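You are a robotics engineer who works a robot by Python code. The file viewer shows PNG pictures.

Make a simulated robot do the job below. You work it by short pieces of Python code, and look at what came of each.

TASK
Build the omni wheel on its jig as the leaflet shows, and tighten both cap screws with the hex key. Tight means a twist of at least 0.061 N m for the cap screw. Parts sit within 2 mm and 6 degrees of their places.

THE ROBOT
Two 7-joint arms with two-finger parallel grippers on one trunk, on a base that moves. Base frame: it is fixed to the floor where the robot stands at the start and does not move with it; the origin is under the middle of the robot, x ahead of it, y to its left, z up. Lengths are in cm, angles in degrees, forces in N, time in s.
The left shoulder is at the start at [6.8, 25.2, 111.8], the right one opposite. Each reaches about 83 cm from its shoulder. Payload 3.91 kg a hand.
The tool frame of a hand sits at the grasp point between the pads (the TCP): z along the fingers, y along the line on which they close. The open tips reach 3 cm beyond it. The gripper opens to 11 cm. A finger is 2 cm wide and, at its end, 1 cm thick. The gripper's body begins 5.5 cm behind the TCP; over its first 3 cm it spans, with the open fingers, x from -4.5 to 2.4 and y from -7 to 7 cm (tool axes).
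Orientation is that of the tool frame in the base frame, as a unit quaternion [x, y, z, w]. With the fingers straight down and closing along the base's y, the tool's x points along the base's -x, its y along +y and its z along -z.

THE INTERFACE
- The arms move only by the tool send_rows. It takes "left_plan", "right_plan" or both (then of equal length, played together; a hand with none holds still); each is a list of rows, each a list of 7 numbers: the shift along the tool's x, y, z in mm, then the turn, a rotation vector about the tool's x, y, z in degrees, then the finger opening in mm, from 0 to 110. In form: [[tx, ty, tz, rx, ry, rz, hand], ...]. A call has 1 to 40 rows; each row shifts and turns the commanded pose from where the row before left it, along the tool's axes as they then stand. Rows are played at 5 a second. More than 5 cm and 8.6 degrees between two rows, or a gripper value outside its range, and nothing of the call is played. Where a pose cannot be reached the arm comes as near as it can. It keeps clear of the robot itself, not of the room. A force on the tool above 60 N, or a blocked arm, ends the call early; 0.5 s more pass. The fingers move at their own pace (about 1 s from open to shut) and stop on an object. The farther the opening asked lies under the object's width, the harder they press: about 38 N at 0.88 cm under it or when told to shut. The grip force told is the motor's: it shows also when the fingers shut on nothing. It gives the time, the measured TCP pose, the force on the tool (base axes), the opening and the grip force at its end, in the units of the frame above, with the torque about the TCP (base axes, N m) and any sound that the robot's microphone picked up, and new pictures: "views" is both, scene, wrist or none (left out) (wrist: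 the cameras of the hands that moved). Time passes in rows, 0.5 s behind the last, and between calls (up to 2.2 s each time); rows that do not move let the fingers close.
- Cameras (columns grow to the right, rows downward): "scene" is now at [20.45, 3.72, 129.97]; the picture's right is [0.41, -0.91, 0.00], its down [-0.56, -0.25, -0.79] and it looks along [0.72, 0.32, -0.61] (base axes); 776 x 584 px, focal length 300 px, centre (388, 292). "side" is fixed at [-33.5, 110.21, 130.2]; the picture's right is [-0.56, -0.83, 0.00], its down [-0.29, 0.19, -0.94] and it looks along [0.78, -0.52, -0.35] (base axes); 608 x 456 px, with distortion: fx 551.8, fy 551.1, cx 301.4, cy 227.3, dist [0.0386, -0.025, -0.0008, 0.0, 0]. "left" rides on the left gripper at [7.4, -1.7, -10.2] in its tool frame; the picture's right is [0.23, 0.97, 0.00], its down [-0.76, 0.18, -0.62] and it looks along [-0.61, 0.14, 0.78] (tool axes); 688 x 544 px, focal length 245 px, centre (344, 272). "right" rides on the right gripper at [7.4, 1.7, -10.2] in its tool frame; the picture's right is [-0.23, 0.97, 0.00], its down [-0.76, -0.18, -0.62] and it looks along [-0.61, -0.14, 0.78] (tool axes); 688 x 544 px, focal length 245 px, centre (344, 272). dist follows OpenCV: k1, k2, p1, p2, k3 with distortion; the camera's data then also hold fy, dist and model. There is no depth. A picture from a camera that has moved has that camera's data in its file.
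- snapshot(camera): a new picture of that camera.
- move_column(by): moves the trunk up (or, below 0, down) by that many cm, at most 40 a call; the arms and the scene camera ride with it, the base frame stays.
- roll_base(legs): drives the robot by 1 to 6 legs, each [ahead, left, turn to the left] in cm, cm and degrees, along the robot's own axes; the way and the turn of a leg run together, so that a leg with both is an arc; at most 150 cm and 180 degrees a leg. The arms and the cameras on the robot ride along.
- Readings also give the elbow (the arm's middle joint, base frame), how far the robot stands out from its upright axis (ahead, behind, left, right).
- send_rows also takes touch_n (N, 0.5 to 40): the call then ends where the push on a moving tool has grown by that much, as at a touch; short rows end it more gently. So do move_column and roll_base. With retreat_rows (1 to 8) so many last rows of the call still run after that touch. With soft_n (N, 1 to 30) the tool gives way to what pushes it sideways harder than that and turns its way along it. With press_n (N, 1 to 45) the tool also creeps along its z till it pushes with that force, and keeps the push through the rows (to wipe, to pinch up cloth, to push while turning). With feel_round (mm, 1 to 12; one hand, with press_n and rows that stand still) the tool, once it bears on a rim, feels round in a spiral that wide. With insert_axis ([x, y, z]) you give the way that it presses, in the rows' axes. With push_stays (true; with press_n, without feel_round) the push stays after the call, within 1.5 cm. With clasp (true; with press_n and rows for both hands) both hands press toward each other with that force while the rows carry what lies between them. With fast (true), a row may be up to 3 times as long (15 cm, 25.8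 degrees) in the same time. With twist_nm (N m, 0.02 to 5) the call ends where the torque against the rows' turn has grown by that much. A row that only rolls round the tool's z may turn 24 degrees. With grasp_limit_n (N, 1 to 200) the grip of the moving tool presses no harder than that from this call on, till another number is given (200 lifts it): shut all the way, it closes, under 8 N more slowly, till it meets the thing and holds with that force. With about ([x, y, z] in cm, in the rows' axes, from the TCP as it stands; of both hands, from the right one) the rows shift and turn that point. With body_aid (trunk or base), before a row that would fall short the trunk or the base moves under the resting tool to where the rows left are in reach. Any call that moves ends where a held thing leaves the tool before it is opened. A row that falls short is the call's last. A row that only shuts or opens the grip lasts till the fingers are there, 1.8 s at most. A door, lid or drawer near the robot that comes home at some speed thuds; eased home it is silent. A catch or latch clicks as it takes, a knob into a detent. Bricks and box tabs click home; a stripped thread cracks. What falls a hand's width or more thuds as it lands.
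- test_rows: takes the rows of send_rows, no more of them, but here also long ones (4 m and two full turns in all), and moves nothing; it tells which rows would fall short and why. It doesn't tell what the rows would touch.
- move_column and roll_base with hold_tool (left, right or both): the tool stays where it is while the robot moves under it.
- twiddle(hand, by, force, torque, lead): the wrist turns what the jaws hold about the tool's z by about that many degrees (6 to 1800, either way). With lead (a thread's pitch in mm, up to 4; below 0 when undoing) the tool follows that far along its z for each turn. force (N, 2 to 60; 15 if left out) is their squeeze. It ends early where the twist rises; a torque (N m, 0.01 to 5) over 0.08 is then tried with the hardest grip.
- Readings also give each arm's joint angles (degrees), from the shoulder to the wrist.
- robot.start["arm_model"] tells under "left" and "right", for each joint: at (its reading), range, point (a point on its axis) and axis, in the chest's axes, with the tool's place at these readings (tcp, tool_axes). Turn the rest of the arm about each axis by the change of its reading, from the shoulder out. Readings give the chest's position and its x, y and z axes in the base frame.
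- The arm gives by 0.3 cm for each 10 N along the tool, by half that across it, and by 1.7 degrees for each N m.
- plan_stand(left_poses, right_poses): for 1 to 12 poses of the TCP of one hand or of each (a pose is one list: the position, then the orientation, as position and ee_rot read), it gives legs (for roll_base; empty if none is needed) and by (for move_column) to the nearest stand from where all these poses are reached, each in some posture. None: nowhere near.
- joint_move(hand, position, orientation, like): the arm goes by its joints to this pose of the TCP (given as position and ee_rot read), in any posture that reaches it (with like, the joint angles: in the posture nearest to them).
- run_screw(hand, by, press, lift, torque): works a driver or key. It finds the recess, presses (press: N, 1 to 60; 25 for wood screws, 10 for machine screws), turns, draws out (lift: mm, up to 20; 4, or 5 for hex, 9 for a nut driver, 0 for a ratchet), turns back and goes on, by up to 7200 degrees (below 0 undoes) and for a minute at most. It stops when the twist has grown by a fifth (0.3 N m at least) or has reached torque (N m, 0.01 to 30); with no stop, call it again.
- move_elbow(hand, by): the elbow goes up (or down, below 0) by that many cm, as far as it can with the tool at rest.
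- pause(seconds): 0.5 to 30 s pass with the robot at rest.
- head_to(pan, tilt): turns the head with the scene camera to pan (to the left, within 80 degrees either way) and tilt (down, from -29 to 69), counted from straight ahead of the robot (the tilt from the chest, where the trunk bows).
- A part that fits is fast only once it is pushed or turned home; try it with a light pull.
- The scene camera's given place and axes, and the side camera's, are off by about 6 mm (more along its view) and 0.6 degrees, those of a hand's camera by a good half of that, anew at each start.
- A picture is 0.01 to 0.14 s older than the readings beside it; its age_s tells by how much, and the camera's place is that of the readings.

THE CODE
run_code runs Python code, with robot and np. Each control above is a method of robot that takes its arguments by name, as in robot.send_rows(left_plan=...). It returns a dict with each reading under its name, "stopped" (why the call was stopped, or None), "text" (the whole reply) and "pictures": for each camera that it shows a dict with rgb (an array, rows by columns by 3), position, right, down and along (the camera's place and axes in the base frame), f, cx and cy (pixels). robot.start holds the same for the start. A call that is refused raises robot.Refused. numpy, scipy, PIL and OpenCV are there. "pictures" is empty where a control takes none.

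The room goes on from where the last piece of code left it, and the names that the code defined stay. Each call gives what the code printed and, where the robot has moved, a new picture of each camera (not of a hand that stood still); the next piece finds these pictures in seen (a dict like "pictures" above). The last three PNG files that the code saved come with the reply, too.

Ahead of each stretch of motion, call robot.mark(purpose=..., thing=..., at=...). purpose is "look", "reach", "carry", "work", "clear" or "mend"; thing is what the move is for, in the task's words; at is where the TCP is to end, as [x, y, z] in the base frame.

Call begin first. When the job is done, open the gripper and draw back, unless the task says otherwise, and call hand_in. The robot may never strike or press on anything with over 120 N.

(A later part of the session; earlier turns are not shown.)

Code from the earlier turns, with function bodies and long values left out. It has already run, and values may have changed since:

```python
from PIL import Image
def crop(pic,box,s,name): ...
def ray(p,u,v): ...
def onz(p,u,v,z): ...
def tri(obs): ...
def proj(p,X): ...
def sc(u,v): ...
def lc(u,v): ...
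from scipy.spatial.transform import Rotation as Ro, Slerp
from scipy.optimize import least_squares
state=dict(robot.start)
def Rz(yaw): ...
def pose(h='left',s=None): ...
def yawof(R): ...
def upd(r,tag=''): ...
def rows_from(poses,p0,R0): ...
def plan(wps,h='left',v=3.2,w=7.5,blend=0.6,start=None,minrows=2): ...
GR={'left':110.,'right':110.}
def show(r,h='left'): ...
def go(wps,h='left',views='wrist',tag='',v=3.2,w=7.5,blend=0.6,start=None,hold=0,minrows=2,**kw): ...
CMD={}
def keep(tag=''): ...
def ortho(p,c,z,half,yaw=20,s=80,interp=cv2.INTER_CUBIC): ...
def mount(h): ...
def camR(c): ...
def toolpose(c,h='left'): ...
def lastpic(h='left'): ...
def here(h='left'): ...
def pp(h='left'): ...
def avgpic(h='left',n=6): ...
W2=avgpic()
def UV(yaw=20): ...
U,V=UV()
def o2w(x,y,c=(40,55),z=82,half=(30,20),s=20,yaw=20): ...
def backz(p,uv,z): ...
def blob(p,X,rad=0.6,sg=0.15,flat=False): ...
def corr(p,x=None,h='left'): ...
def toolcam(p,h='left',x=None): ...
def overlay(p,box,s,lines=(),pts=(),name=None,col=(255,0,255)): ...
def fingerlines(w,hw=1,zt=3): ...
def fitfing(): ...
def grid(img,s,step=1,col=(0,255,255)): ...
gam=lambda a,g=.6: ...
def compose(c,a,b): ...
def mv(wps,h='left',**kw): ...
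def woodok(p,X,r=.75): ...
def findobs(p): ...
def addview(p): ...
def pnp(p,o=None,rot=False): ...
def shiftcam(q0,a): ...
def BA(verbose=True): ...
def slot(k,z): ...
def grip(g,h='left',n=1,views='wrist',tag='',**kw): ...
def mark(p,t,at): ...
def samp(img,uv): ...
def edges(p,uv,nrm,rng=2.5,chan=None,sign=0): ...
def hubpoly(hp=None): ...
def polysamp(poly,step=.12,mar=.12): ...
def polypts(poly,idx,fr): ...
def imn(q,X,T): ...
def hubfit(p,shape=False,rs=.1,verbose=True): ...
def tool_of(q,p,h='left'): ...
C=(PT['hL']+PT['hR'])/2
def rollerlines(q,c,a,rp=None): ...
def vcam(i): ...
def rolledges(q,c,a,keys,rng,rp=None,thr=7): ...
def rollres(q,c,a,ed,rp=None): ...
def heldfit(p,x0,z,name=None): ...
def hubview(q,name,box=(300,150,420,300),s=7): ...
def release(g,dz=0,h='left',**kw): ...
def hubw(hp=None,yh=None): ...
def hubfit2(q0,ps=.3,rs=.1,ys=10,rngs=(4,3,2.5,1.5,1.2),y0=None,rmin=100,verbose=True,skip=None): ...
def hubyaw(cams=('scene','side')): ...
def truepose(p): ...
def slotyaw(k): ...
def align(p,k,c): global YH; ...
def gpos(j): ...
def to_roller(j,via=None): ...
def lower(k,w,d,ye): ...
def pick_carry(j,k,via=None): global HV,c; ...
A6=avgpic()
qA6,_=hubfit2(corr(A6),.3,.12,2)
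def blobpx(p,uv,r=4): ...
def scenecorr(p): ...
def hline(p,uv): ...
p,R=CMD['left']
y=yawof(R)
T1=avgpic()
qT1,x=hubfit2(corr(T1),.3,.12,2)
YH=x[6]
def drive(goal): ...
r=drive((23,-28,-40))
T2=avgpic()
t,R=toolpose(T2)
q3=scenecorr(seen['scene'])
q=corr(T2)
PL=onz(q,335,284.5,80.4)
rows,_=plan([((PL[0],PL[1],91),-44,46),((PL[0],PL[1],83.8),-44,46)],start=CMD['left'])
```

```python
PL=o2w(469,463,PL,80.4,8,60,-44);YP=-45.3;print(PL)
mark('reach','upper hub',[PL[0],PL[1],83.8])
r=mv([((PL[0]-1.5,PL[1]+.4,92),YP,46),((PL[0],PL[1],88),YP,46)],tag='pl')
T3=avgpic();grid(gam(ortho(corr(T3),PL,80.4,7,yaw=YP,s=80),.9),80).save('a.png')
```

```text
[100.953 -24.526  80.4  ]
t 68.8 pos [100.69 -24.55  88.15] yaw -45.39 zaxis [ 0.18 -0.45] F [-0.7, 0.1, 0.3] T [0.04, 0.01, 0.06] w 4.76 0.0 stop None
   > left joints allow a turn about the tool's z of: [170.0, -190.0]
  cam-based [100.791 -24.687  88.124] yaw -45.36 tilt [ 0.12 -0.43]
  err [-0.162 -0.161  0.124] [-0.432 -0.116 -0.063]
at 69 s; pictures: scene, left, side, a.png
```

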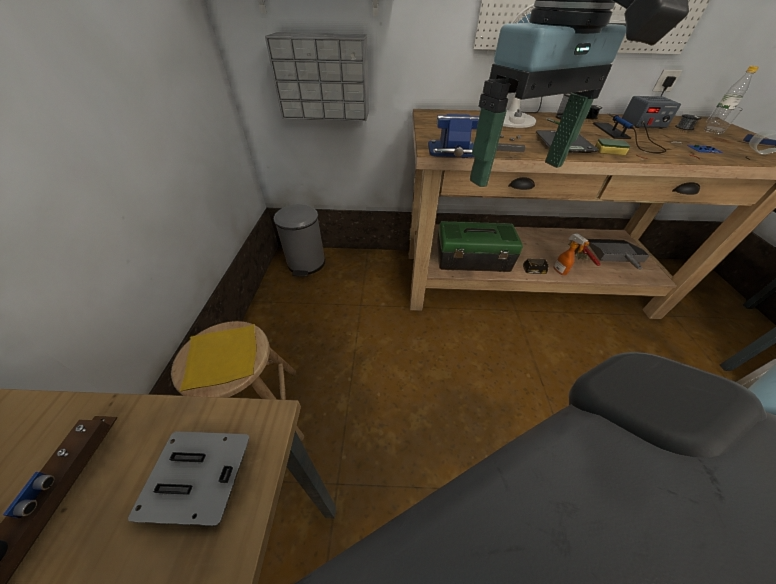

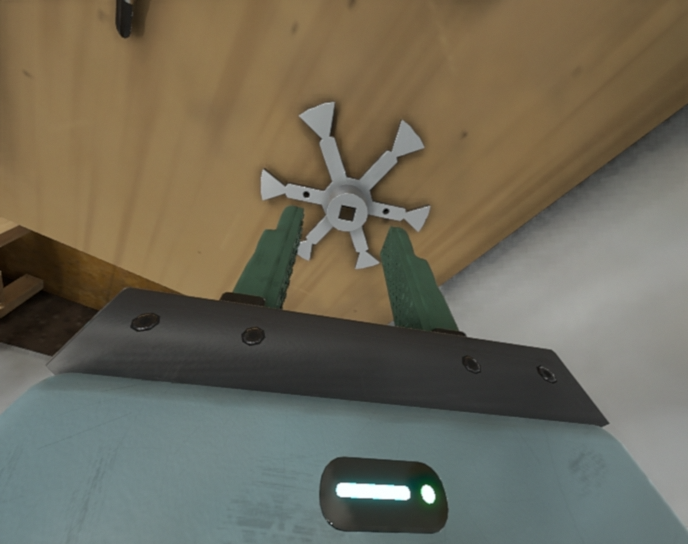

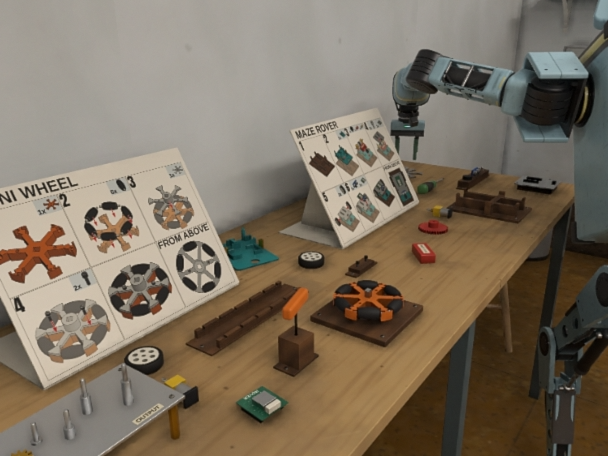

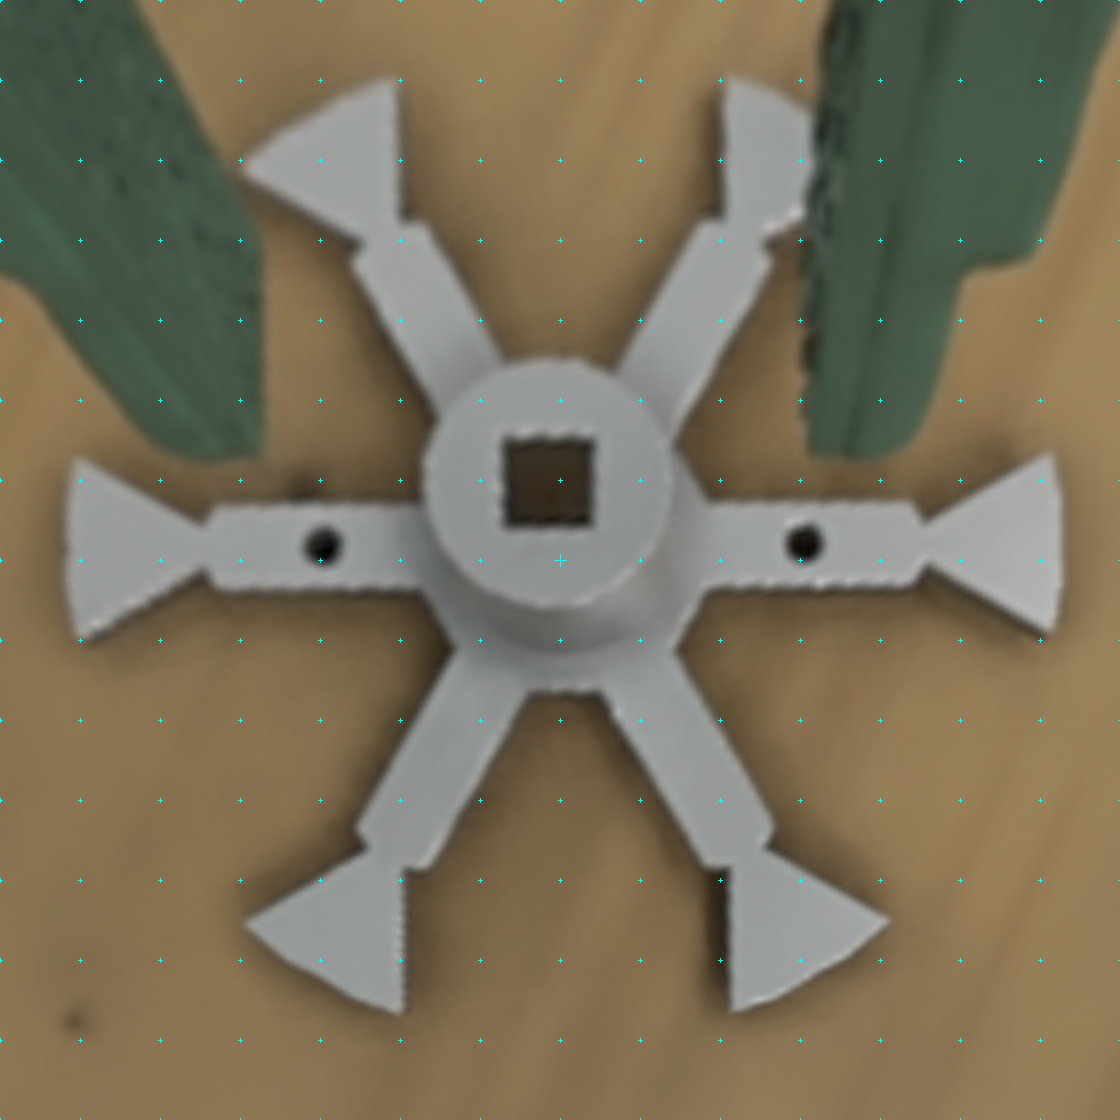

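```python
def platepoly():
    hp=hubpoly().reshape(6,17,3);return hp[:,[0,5,6,7,8,9,10,15,16]].reshape(-1,3)
PP=platepoly();PI_,PF=polysamp(PP);PX,PTn=polypts(PP,PI_,PF)
def platefit(q,c0,R0,ts=.15,rngs=(4,3,2,1.5,1.2),verbose=True,zs=1):
    x=np.zeros(6)
    tf=lambda a:(c0+a[:3],Ro.from_rotvec(a[3:],degrees=True)*R0)
    for rng in rngs:
        c_,R_=tf(x);X=c_+R_.apply(PX);T=R_.apply(PTn);uv,n=imn(q,X,T);N=R_.apply(np.cross(PTn,[0,0,1]))
        o=proj(q,X+.01*N)-uv;n*=np.sign((o*n).sum(1))[:,None]
        e,g,ci,co=edges(q,uv,n,rng,[.1,.3,.6],-1)
        ok=(g>10)&(np.abs(ci[:,0]-ci[:,2])<22)&(ci[:,1]<ci[:,0]+12)&(ci[:,2]>85)&(co[:,1]<co[:,0]+8)&(uv>3).all(1)&(uv[:,1]<286+(uv[:,0]-125)*.143)
        def f(a):
            c_,R_=tf(a);r=((proj(q,c_+R_.apply(PX[ok]))-e[ok])*n[ok]).sum(1)/.4
            r=np.sign(r)*np.sqrt(2*(np.sqrt(1+r*r)-1)+1e-18)
            return np.r_[r,a[3:5]/ts,a[2]/zs]
        s=least_squares(f,x,jac='3-point');x=s.x
    c_,R_=tf(x)
    if verbose: print('plate',c_,'rot',x[3:],'n',ok.sum(),'rms %.2f'%(s.fun[:-3].std()*.4))
    return c_,R_
q=corr(T3);c_,R_=platefit(q,PL+.18*UV(YP)[0],Ro.from_euler('z',YP,degrees=True),ts=.5)
t,R=toolpose(T3);print('in tool',R.inv().apply(c_-t),'normal',R_.apply([0,0,57.3]))
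YPn=R_.as_euler('zyx',degrees=True)[0];print(YPn)
p0,R0=CMD['left'];tgt=p0+(c_+[0,0,3.45]-t);print(tgt)
assert np.linalg.norm(tgt[:2]-p0[:2])<.6
r=mv([(tgt+[0,0,2.5],yawof(R0)+YPn-yawof(R),40),(tgt,yawof(R0)+YPn-yawof(R),40)],tag='pl2',v=2)
T4=avgpic(n=3);FL=Ro.from_quat([0,1,0,0])
c_,R_=platefit(toolcam(T4),np.array([0,0,3.45]),FL,ts=.5)
if np.hypot(*c_[:2])<.25:
    grip(0,grasp_limit_n=25,n=1,tag='plc');T5=avgpic(n=3);c_,R_=platefit(toolcam(T5),np.array([0,0,3.45]),FL,ts=.5)
    overlay(toolcam(T5),(220,100,480,330),5,[c_+R_.apply(np.vstack([PP,PP[:1]]))],name='a.png')
```

```text
plate [101.013 -24.673  80.476] rot [-0.131 -0.161  0.344] n 515 rms 0.15
in tool [-0.095  0.198  7.648] normal [-0.161  0.13  57.3  ]
-44.95581019938608
[101.176 -24.512  83.802]
t 70.0 pos [100.96 -24.42  83.85] yaw -45.39 zaxis [ 0.18 -0.45] F [-0.3, -0.1, 1.0] T [-0.01, 0.03, -0.02] w 4.07 0.1 stop None
   > left joints allow a turn about the tool's z of: [170.0, -190.0]
  cam-based [101.085 -24.651  84.022] yaw -45.48 tilt [ 0.13 -0.39]
  err [-0.091 -0.139  0.22 ] [-0.386 -0.13  -0.583]
plate [0.05  0.023 3.456] rot [-0.231  0.149 -0.417] n 417 rms 0.17
t 71.0 pos [100.96 -24.43  83.87] yaw -45.43 zaxis [ 0.21 -0.09] F [0.0, -0.2, 0.1] T [0.02, -0.02, 0.0] w 2.68 21.7 stop None
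   > left joints allow a turn about the tool's z of: [170.0, -190.0]
plate [ 0.054 -0.046  3.468] rot [-0.144  0.165 -0.431] n 364 rms 0.17
at 71 s; pictures: scene, left, side, a.png
```

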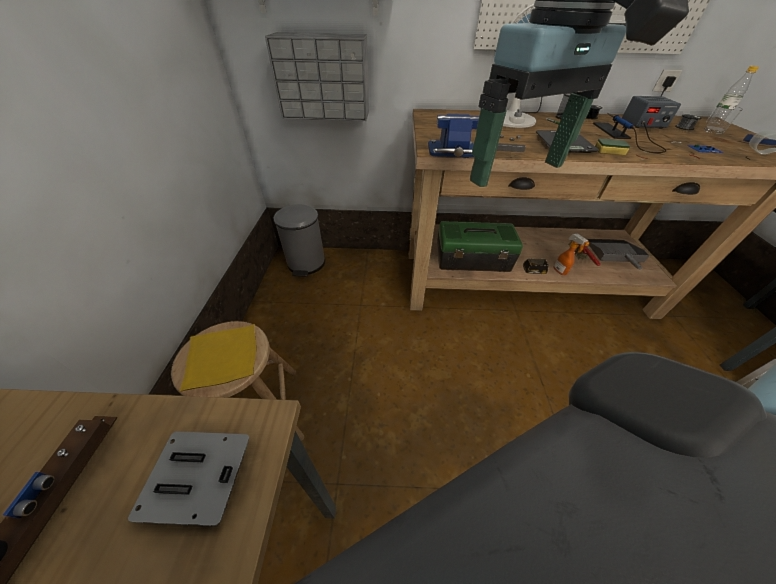

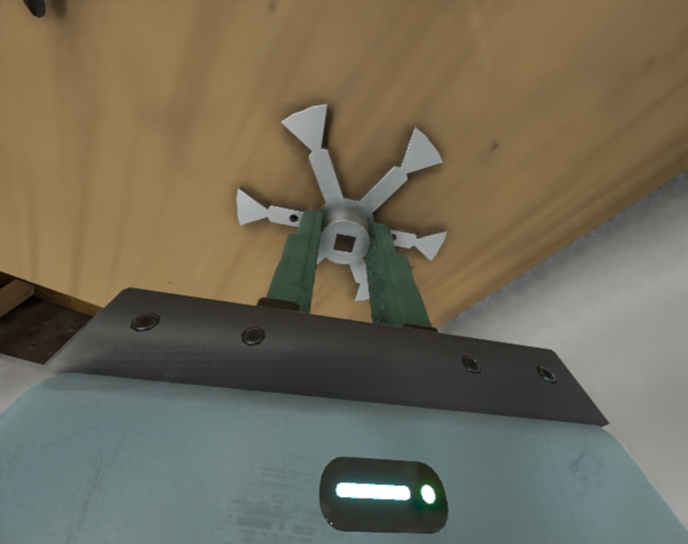

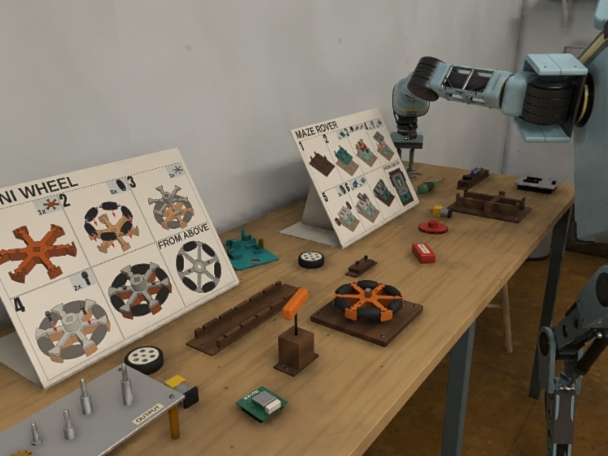

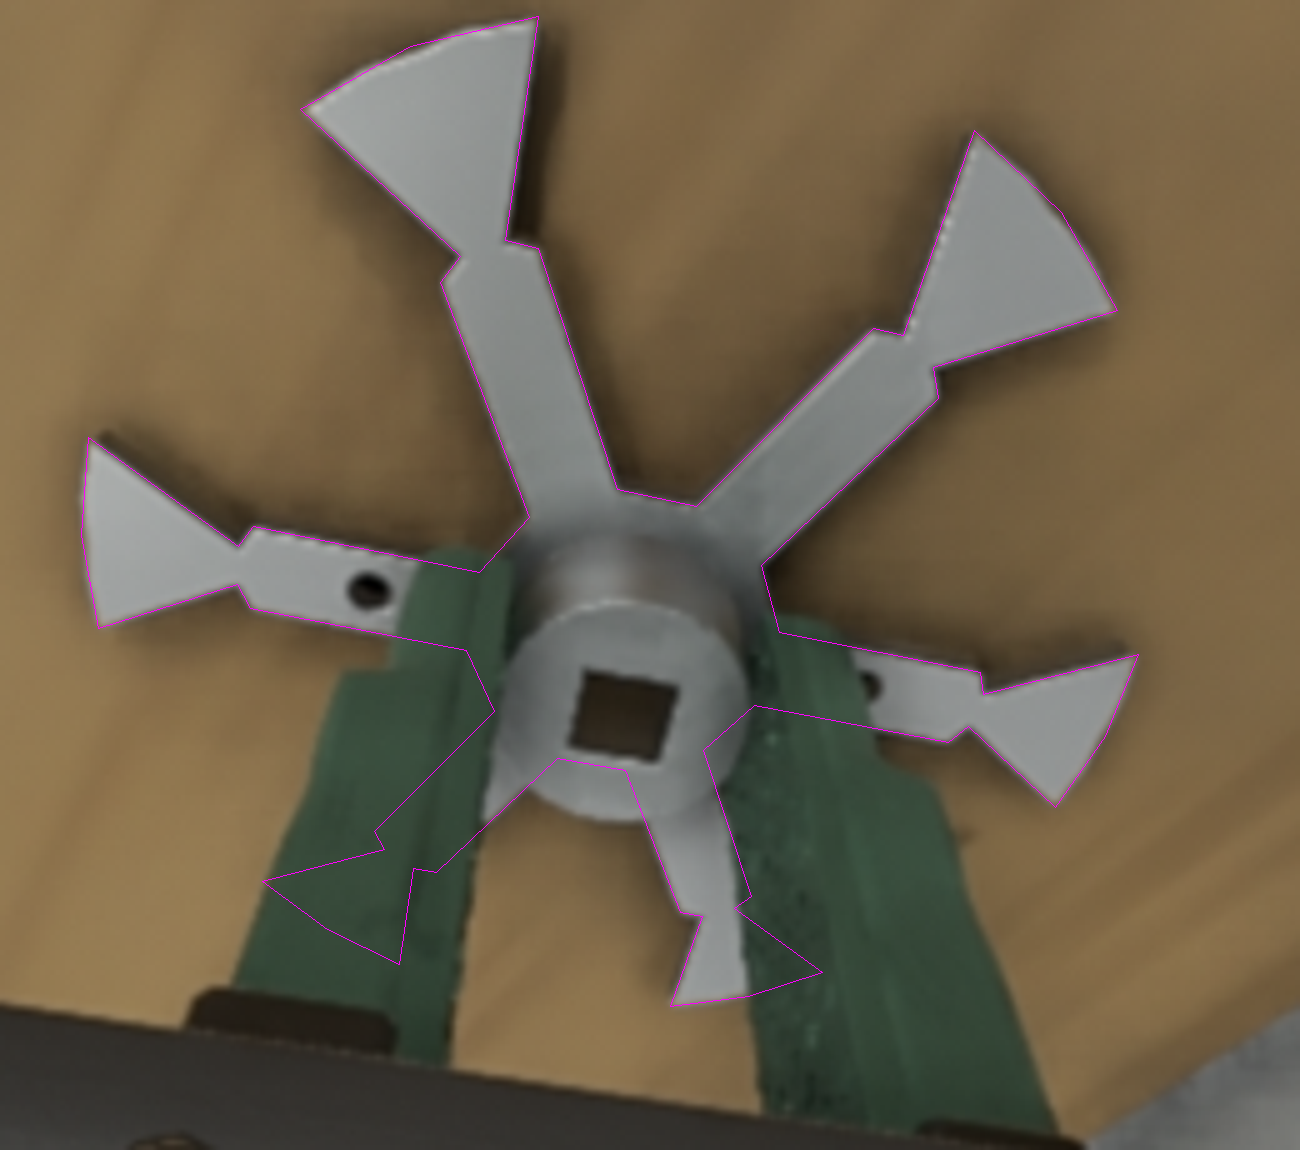

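```python
p,R=CMD['left'];y=yawof(R)
mark('carry','upper hub',[C[0],C[1],87.8])
r=mv([(p+[0,0,5],y,0),((79.3,-15.6,100),-19.4,0)],tag='pl3')
c_,R_=platefit(toolcam(lastpic()),np.array([0,0,3.45]),FL,ts=.5)
assert not r['stopped'] and state['left_grip_width']>2.5
r=drive((1,-7,0))
r=upd(robot.head_to(pan=52,tilt=42),'head')
T6=avgpic();t,R=toolpose(T6);print(t,yawof(R))
c_,R_=platefit(toolcam(T6),np.array([0,0,3.45]),FL,ts=.5)
qT6,x=hubfit2(corr(T6),.5,.12,.3);print(tool_of(qT6,T6)[0],yawof(tool_of(qT6,T6)[1]));print(pnp(T6,rot=True))
```

```text
t 73.8 pos [ 79.2 -15.3 100.1] yaw -19.92 zaxis [0. 0.] F [0.2, -0.2, -0.8] T [0.02, -0.01, -0.01] w 2.68 22.0 stop None
   > left joints allow a turn about the tool's z of: [220.0, -120.0]
  cam-based [ 79.231 -15.47  100.064] yaw -19.83 tilt [-0.04  0.07]
  err [-0.069  0.13   0.064] [ 0.069  0.04  -0.427]
plate [ 0.066 -0.043  3.473] rot [-0.14   0.119 -0.44 ] n 343 rms 0.24
leg -28.39015175295052 12.499922745315441 40.1
t: 76.6
left_position: [35.96, 39.24, 100.14]
left_ee_rot: [-0.178, 0.984, -0.001, 0.001]
left_force: [-0.2, -0.8, -1.5]
left_ft_torque: [0.07, -0.01, 0.01]
left_grip_width: 2.68
left_gripper_force: 21.6
left_joint angles: [-1.2, 84.8, 46.5, 123.6, 95.7, -106.3, 51.6]
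left_elbow: [9.03, 52.01, 110.14]
right_position: [44.32, -41.11, 117.17]
right_ee_rot: [-0.002, 1.0, -0.001, 0.0]
right_force: [-0.1, 0.4, 0.3]
right_ft_torque: [0.01, 0.01, 0.01]
right_grip_width: 11.0
right_gripper_force: 0.0
right_joint angles: [12.1, 132.0, 33.7, 103.0, -48.5, 90.8, -148.0]
right_elbow: [17.38, -55.58, 133.42]
trunk travel left (down, up): [-38.2, 13.2]
robot x, y, heading: [1.34, -6.67, 0.1]
stands out: [48.1, 29.7, 65.4, 56.9]
chest position: [6.26, -6.68, 112.82]
chest axes: [[0.8797, 0.0033, -0.4755], [-0.0038, 1.0, 0.0], [0.4755, 0.0018, 0.8797]]
head pan, tilt: [-28.0, 45.0]
cmd [ 36.366  39.216 100.   ] 20.799999999999997
[ 35.728  39.277 100.004] 20.607498772934235
plate [ 0.068 -0.037  3.47 ] rot [-0.182  0.357 -0.47 ] n 347 rms 0.24
hubfit [ 0.287  0.005  0.013 -0.04   0.114 -0.005 20.697] n 471 rms 0.24
[ 35.996  39.275 100.002] 20.603409742976634
(array([ 0.296, -0.068,  0.004,  0.102,  0.172,  0.008]), np.float64(0.056883632650586345), 6)
at 79 s; pictures: scene, right, left, side
```

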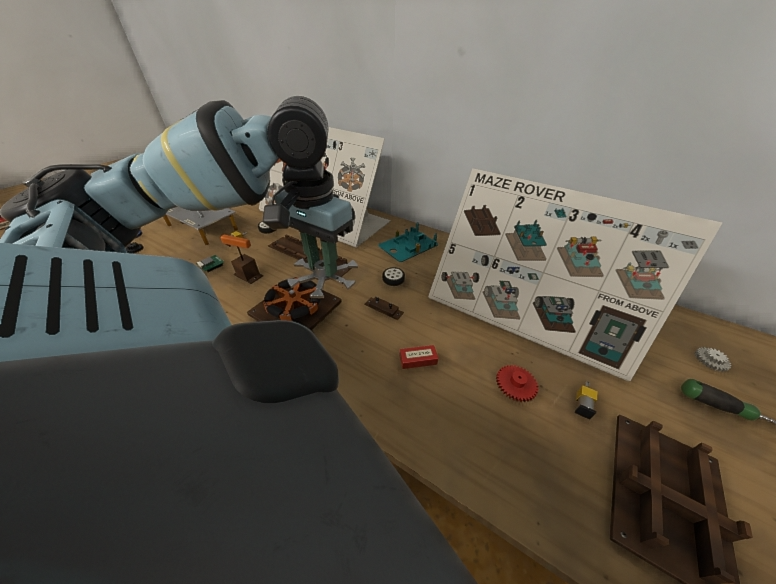

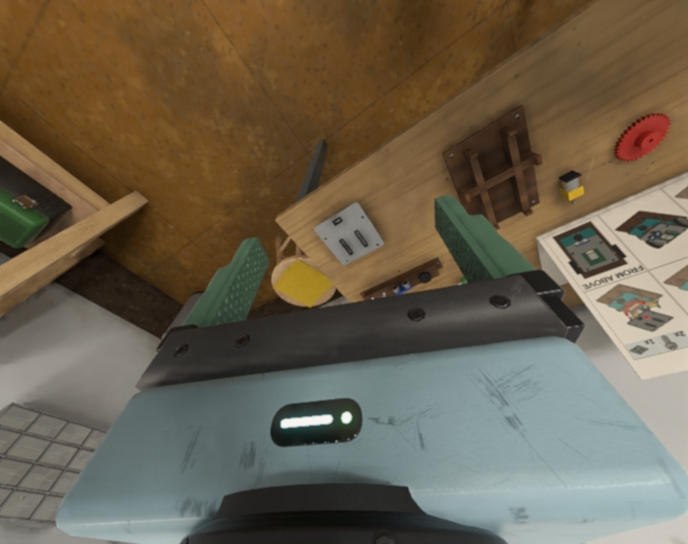

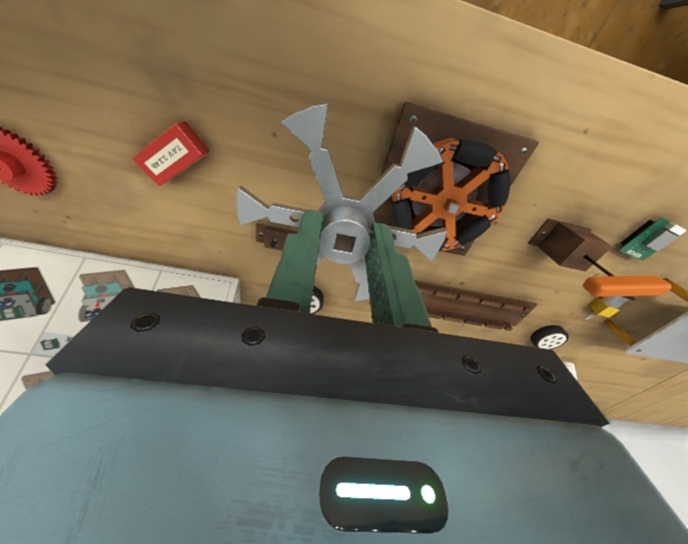

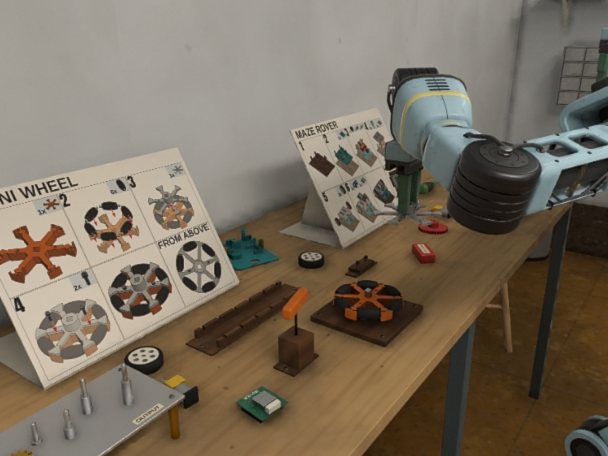

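```python
keep('d2')
X=o2w(460,536,C,C[2],7,80,20.626)
PEG=tri([(qA6,*proj(qA6,X)[0]),(vcam(1),200+590/4,636/4),(vcam(4),429,257.5)]);print(PEG)
CMD['left']=(np.array([35.99,39.25,100.0]),Rz(20.6))
YH=20.68
cp=np.array([.06,-.042,3.47]);yt=YH-.45
s=C-Rz(yt).apply(cp);zb=PEG[0][2]+.5+.42
s[2]=zb+3.47;print(s)
r=mv([(s+[.3,-1,3],yt,0),(s,yt,0)],tag='ph')
def platealign(p,ys=.3):
    global YH
    q,x=hubfit2(corr(p),.4,.12,ys,(3,2,1.5,1.2));t,R=tool_of(q,p)
    c_,R_=platefit(toolcam(p),cp,Ro.from_euler('z',-.45,degrees=True)*FL,ts=.4,rngs=(2,1.5,1.2))
    w=t+R.apply(c_);e=(R*R_).as_euler('zyx',degrees=True)
    print('plate top at',w,'need',(C-w)[:2],'yaw need %.2f'%(x[6]-e[0]),'tilt',e[1:],'true-cmd',t-CMD['left'][0],yawof(R)-yawof(CMD['left'][1]))
    hw=hubw(None,x[6]);overlay(q,(220,90,480,320),5,[np.vstack([hw,hw[:1]])],name='a.png')
    return q,w,x[6]-e[0],R*R_
T7=avgpic();qT7,w,ye,Rp=platealign(T7);print(pnp(T7))
```

```text
(array([32.831, 50.897, 85.191]), [0.06102976843162152, 0.08780601819738965, 0.06834035852208008])
[32.844 50.936 89.581]
t 80.3 pos [32.61 50.98 89.55] yaw 20.15 zaxis [ 0.17 -0.32] F [0.8, 1.1, -0.8] T [-0.02, 0.04, 0.01] w 2.68 21.9 stop None
   > left joints allow a turn about the tool's z of: [190.0, -150.0]
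  cam-based [32.709 50.8   89.473] yaw 20.11 tilt [ 0.03 -0.27]
  err [-0.135 -0.136 -0.108] [-0.272 -0.027 -0.124]
hubfit [ 0.117  0.075  0.099 -0.009 -0.018 -0.002 20.69 ] n 138 rms 0.23
plate [ 0.062 -0.039  3.463] rot [-0.021  0.245  0.016] n 360 rms 0.24
plate top at [32.787 50.799 86.111] need [0.015 0.077] yaw need 0.15 tilt [ 0.193 -0.344] true-cmd [-0.015 -0.062 -0.008] -0.12583461882548264
(array([0.095, 0.071, 0.126]), np.float64(0.3638939880347753), 6)
at 80 s; pictures: scene, left, side, a.png
```

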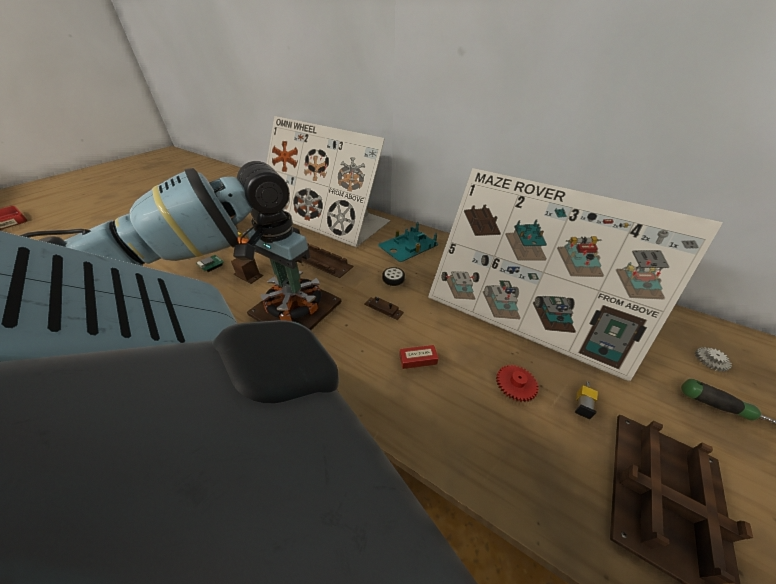

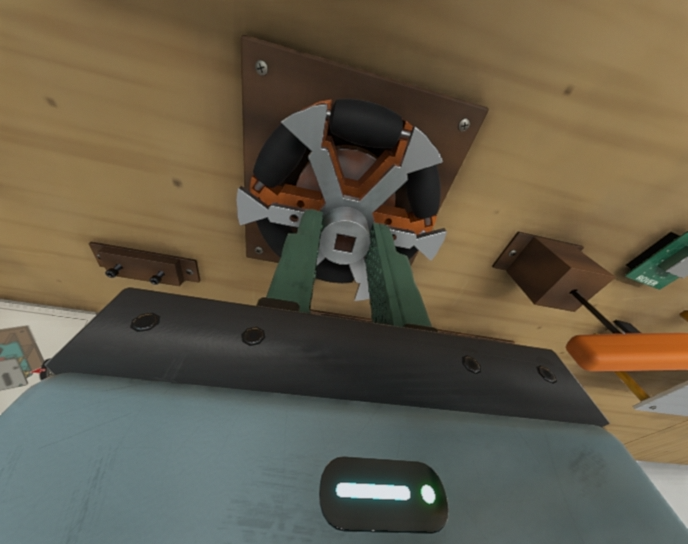

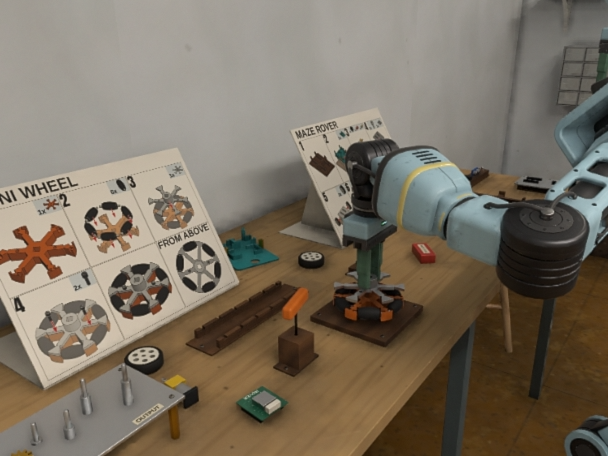

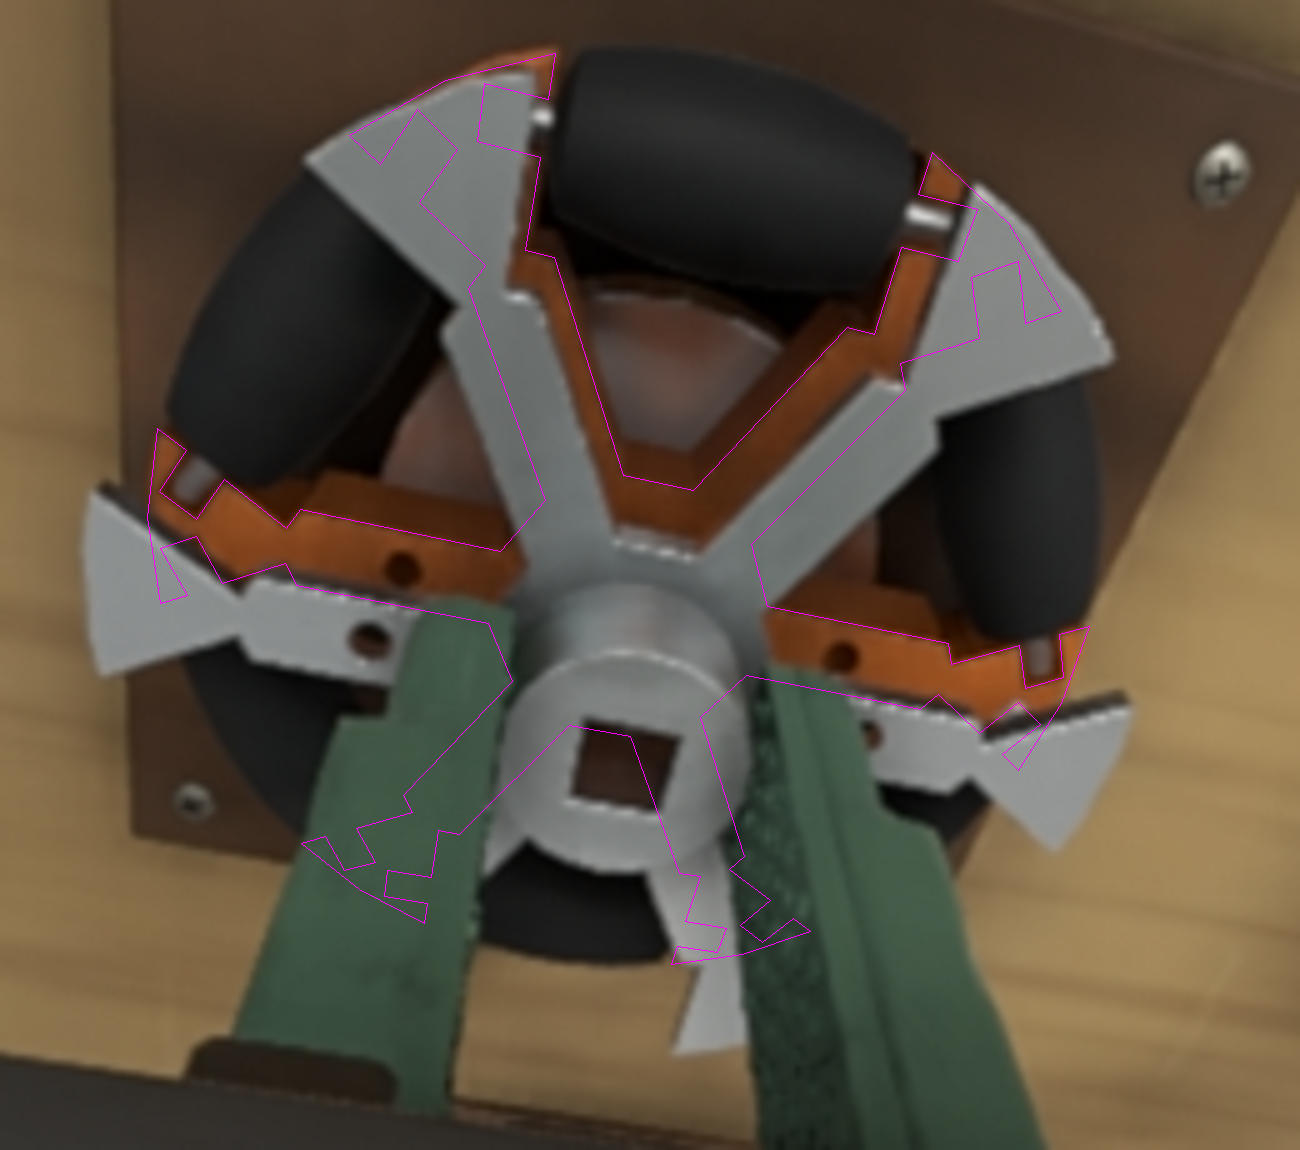

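```python
p0,R0=CMD['left'];d=C-w;d[2]=0
dR=Ro.from_rotvec([.25,-.1,ye],degrees=True);R1=dR*R0;d+=R0.apply(cp)-R1.apply(cp)
r=mv([(p0+d+[0,0,-.3],R1,0),(p0+d+[0,0,-1.95],R1,0)],v=.35,blend=.2,touch_n=7,tag='pp')
T8=avgpic();a,sd,n=pnp(T8);print(a,sd,n);qT8=shiftcam(corr(T8),a);t,R=tool_of(qT8,T8)
c_,R_=platefit(toolcam(T8),cp,Ro.from_euler('z',-.45,degrees=True)*FL,ts=1,rngs=(3,2,1.5,1.2));print(t,t+R.apply(c_),(R*R_).as_euler('zyx',degrees=True))
overlay(qT8,(220,90,480,320),5,name='a.png')
crop(avgpic('side'),(310,250,430,345),9,'b.png')
```

```text
t 82.1 pos [32.78 50.91 87.87] yaw 20.51 zaxis [ 0.36 -0.05] F [-0.8, 0.3, 5.0] T [-0.03, 0.09, 0.0] w 2.68 21.2 stop None
   > left joints allow a turn about the tool's z of: [190.0, -150.0]
  cam-based [32.68  50.84  87.949] yaw 20.55 tilt [0.27 0.13]
  err [-0.172 -0.158  0.318] [-0.124 -0.173  0.164]
[ 0.156  0.059 -0.057] 0.24133727599750407 5
plate [ 0.056 -0.041  3.467] rot [0.032 0.091 0.075] n 359 rms 0.24
[32.836 50.898 87.893] [32.814 50.848 84.425] [20.921 -0.198  0.065]
at 82 s; pictures: scene, left, side, a.png, b.png
```

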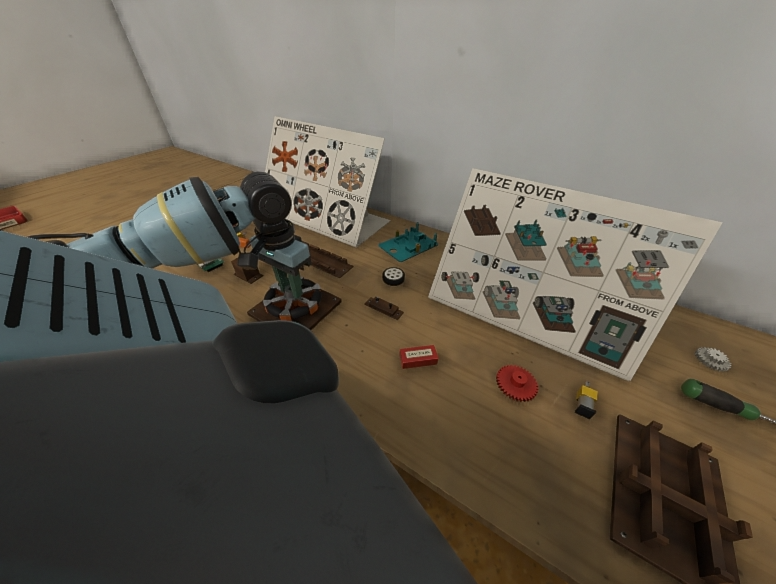

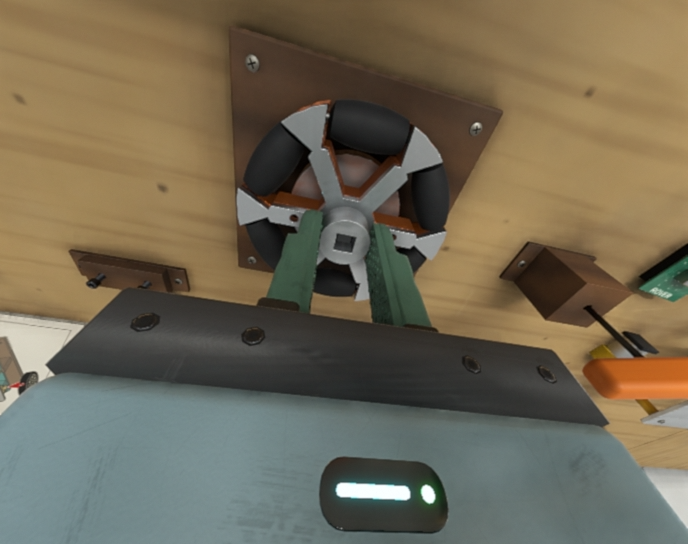

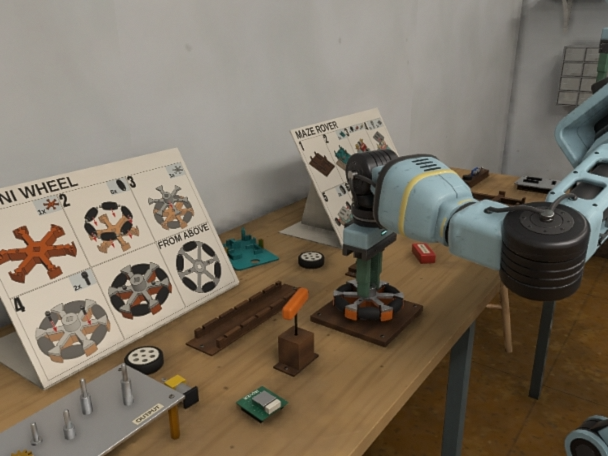

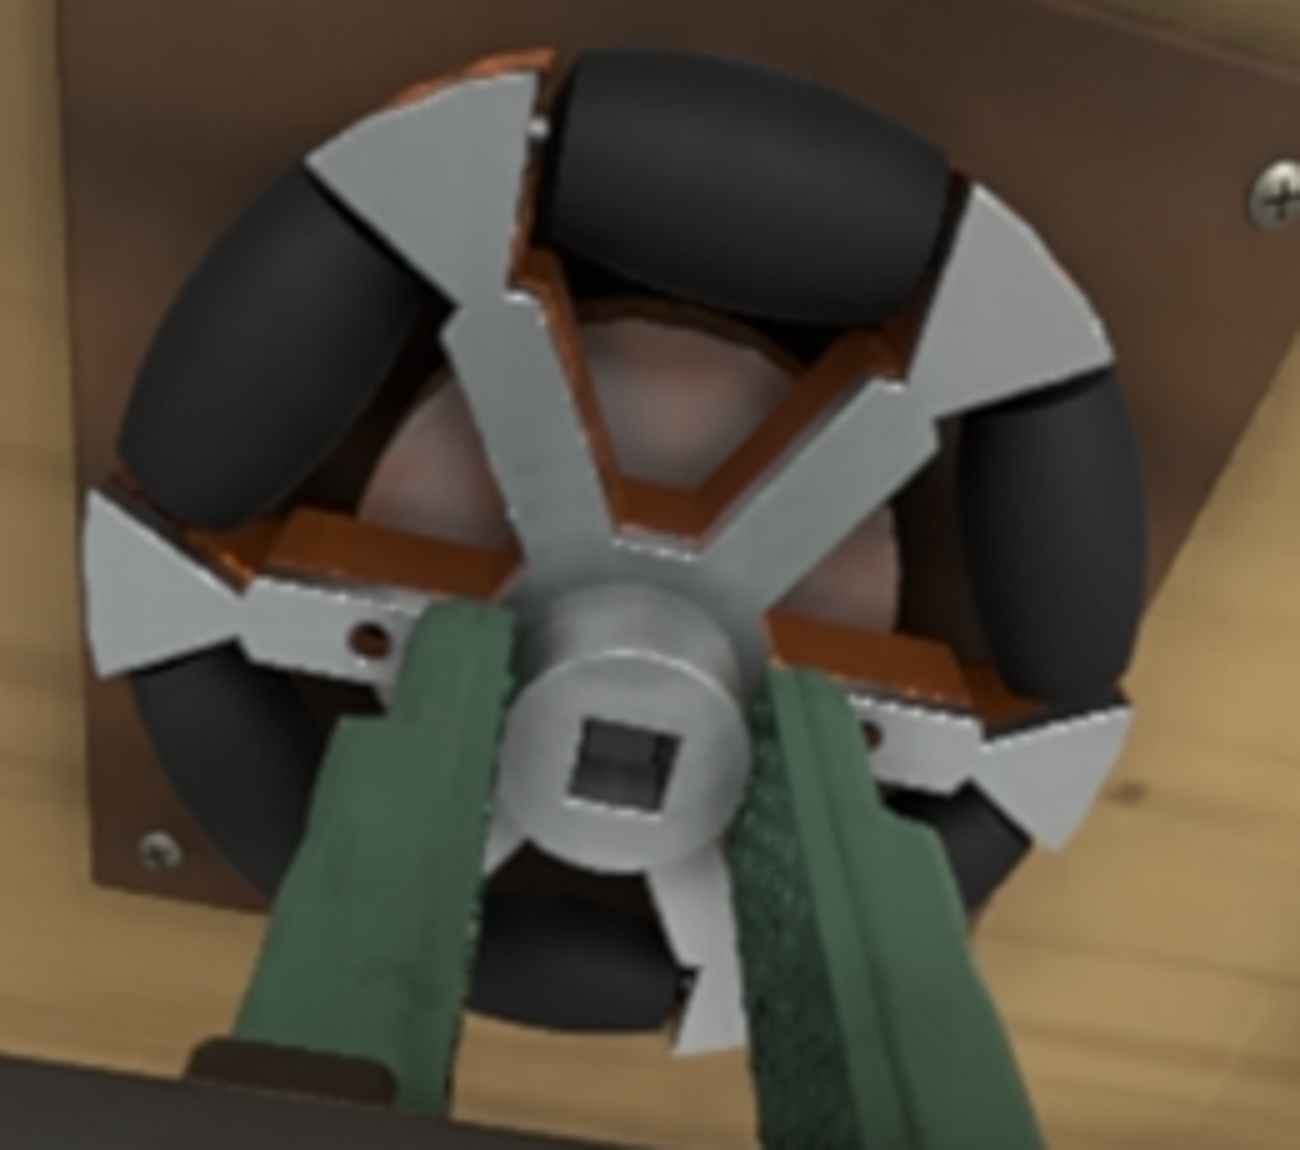

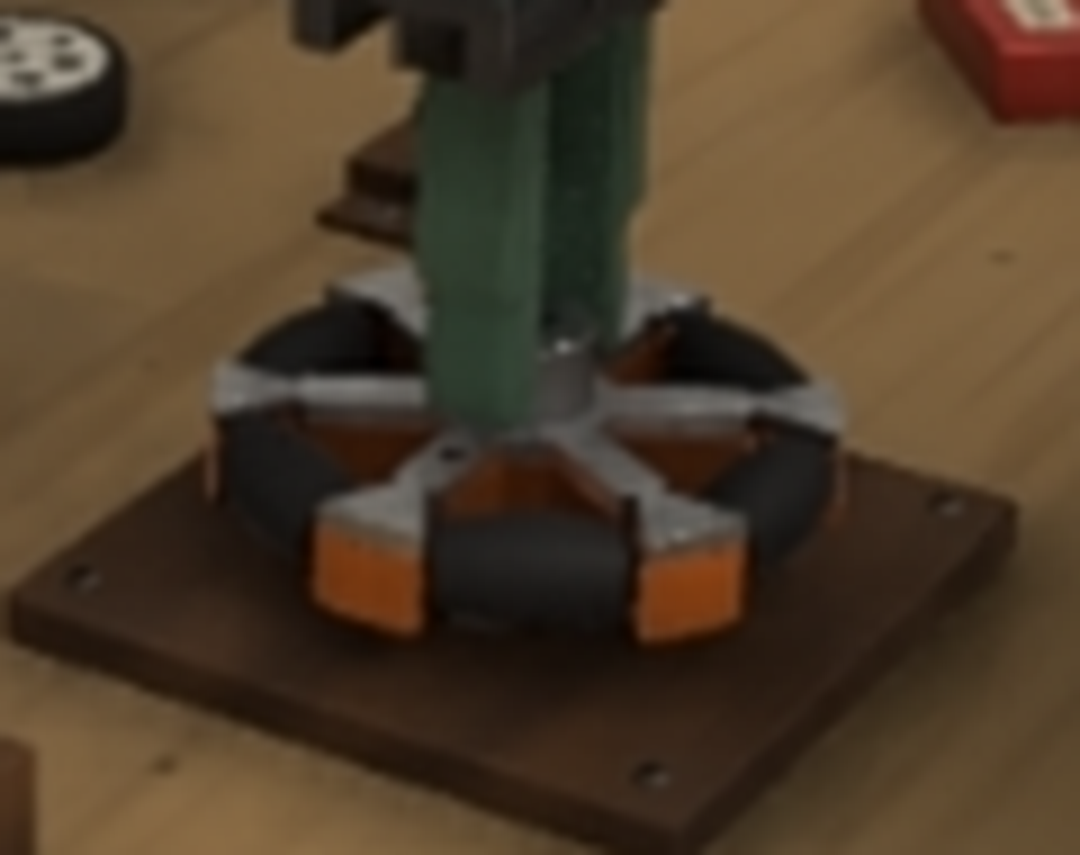

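```python
p0,R0=CMD['left']
mark('work','upper hub',[C[0],C[1],87.85])
r=mv([(p0+[0,0,-.33],R0,0)],v=.3,hold=2,tag='pp2')
T9=avgpic();a,sd,n=pnp(T9);print(a,sd,n);qT9=shiftcam(corr(T9),a);t,R=tool_of(qT9,T9)
c_,R_=platefit(toolcam(T9),cp,Ro.from_euler('z',-.45,degrees=True)*FL,ts=1,rngs=(3,2,1.5,1.2));print(t,t+R.apply(c_),(R*R_).as_euler('zyx',degrees=True))
# screws in their holder, from earlier pictures
sc0=np.array([49.3,38.8,82])
ims=[gam(ortho(q_,sc0,82,(5,3),yaw=20,s=70)) for q_ in (vcam(1),vcam(2),qA6,qT7)]
Image.fromarray(np.vstack([np.hstack([np.asarray(grid(i,70)) for i in ims[:2]]),np.hstack([np.asarray(grid(i,70)) for i in ims[2:]])])).save('a.png')
crop(gam(A6['rgb']),(0,110,140,215),10,'b.png')
crop(gam(W2['rgb']),(0,15,110,85),12,'c.png')
```

```text
t 83.2 pos [32.77 50.9  87.86] yaw 20.62 zaxis [0.43 0.19] F [-2.3, 1.9, 12.6] T [-0.05, 0.06, 0.0] w 2.68 21.7 stop None
   > left joints allow a turn about the tool's z of: [190.0, -150.0]
  cam-based [32.829 50.859 87.795] yaw 20.64 tilt [0.41 0.12]
  err [-0.024 -0.139  0.493] [-0.132 -0.315  0.258]
[-0.01   0.08   0.083] 0.20382737417398017 4
plate [ 0.06  -0.042  3.461] rot [0.185 0.301 0.059] n 362 rms 0.25
[32.819 50.938 87.878] [32.802 50.885 84.416] [21.031 -0.197 -0.159]
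at 83 s; pictures: scene, side, a.png, b.png, c.png
```

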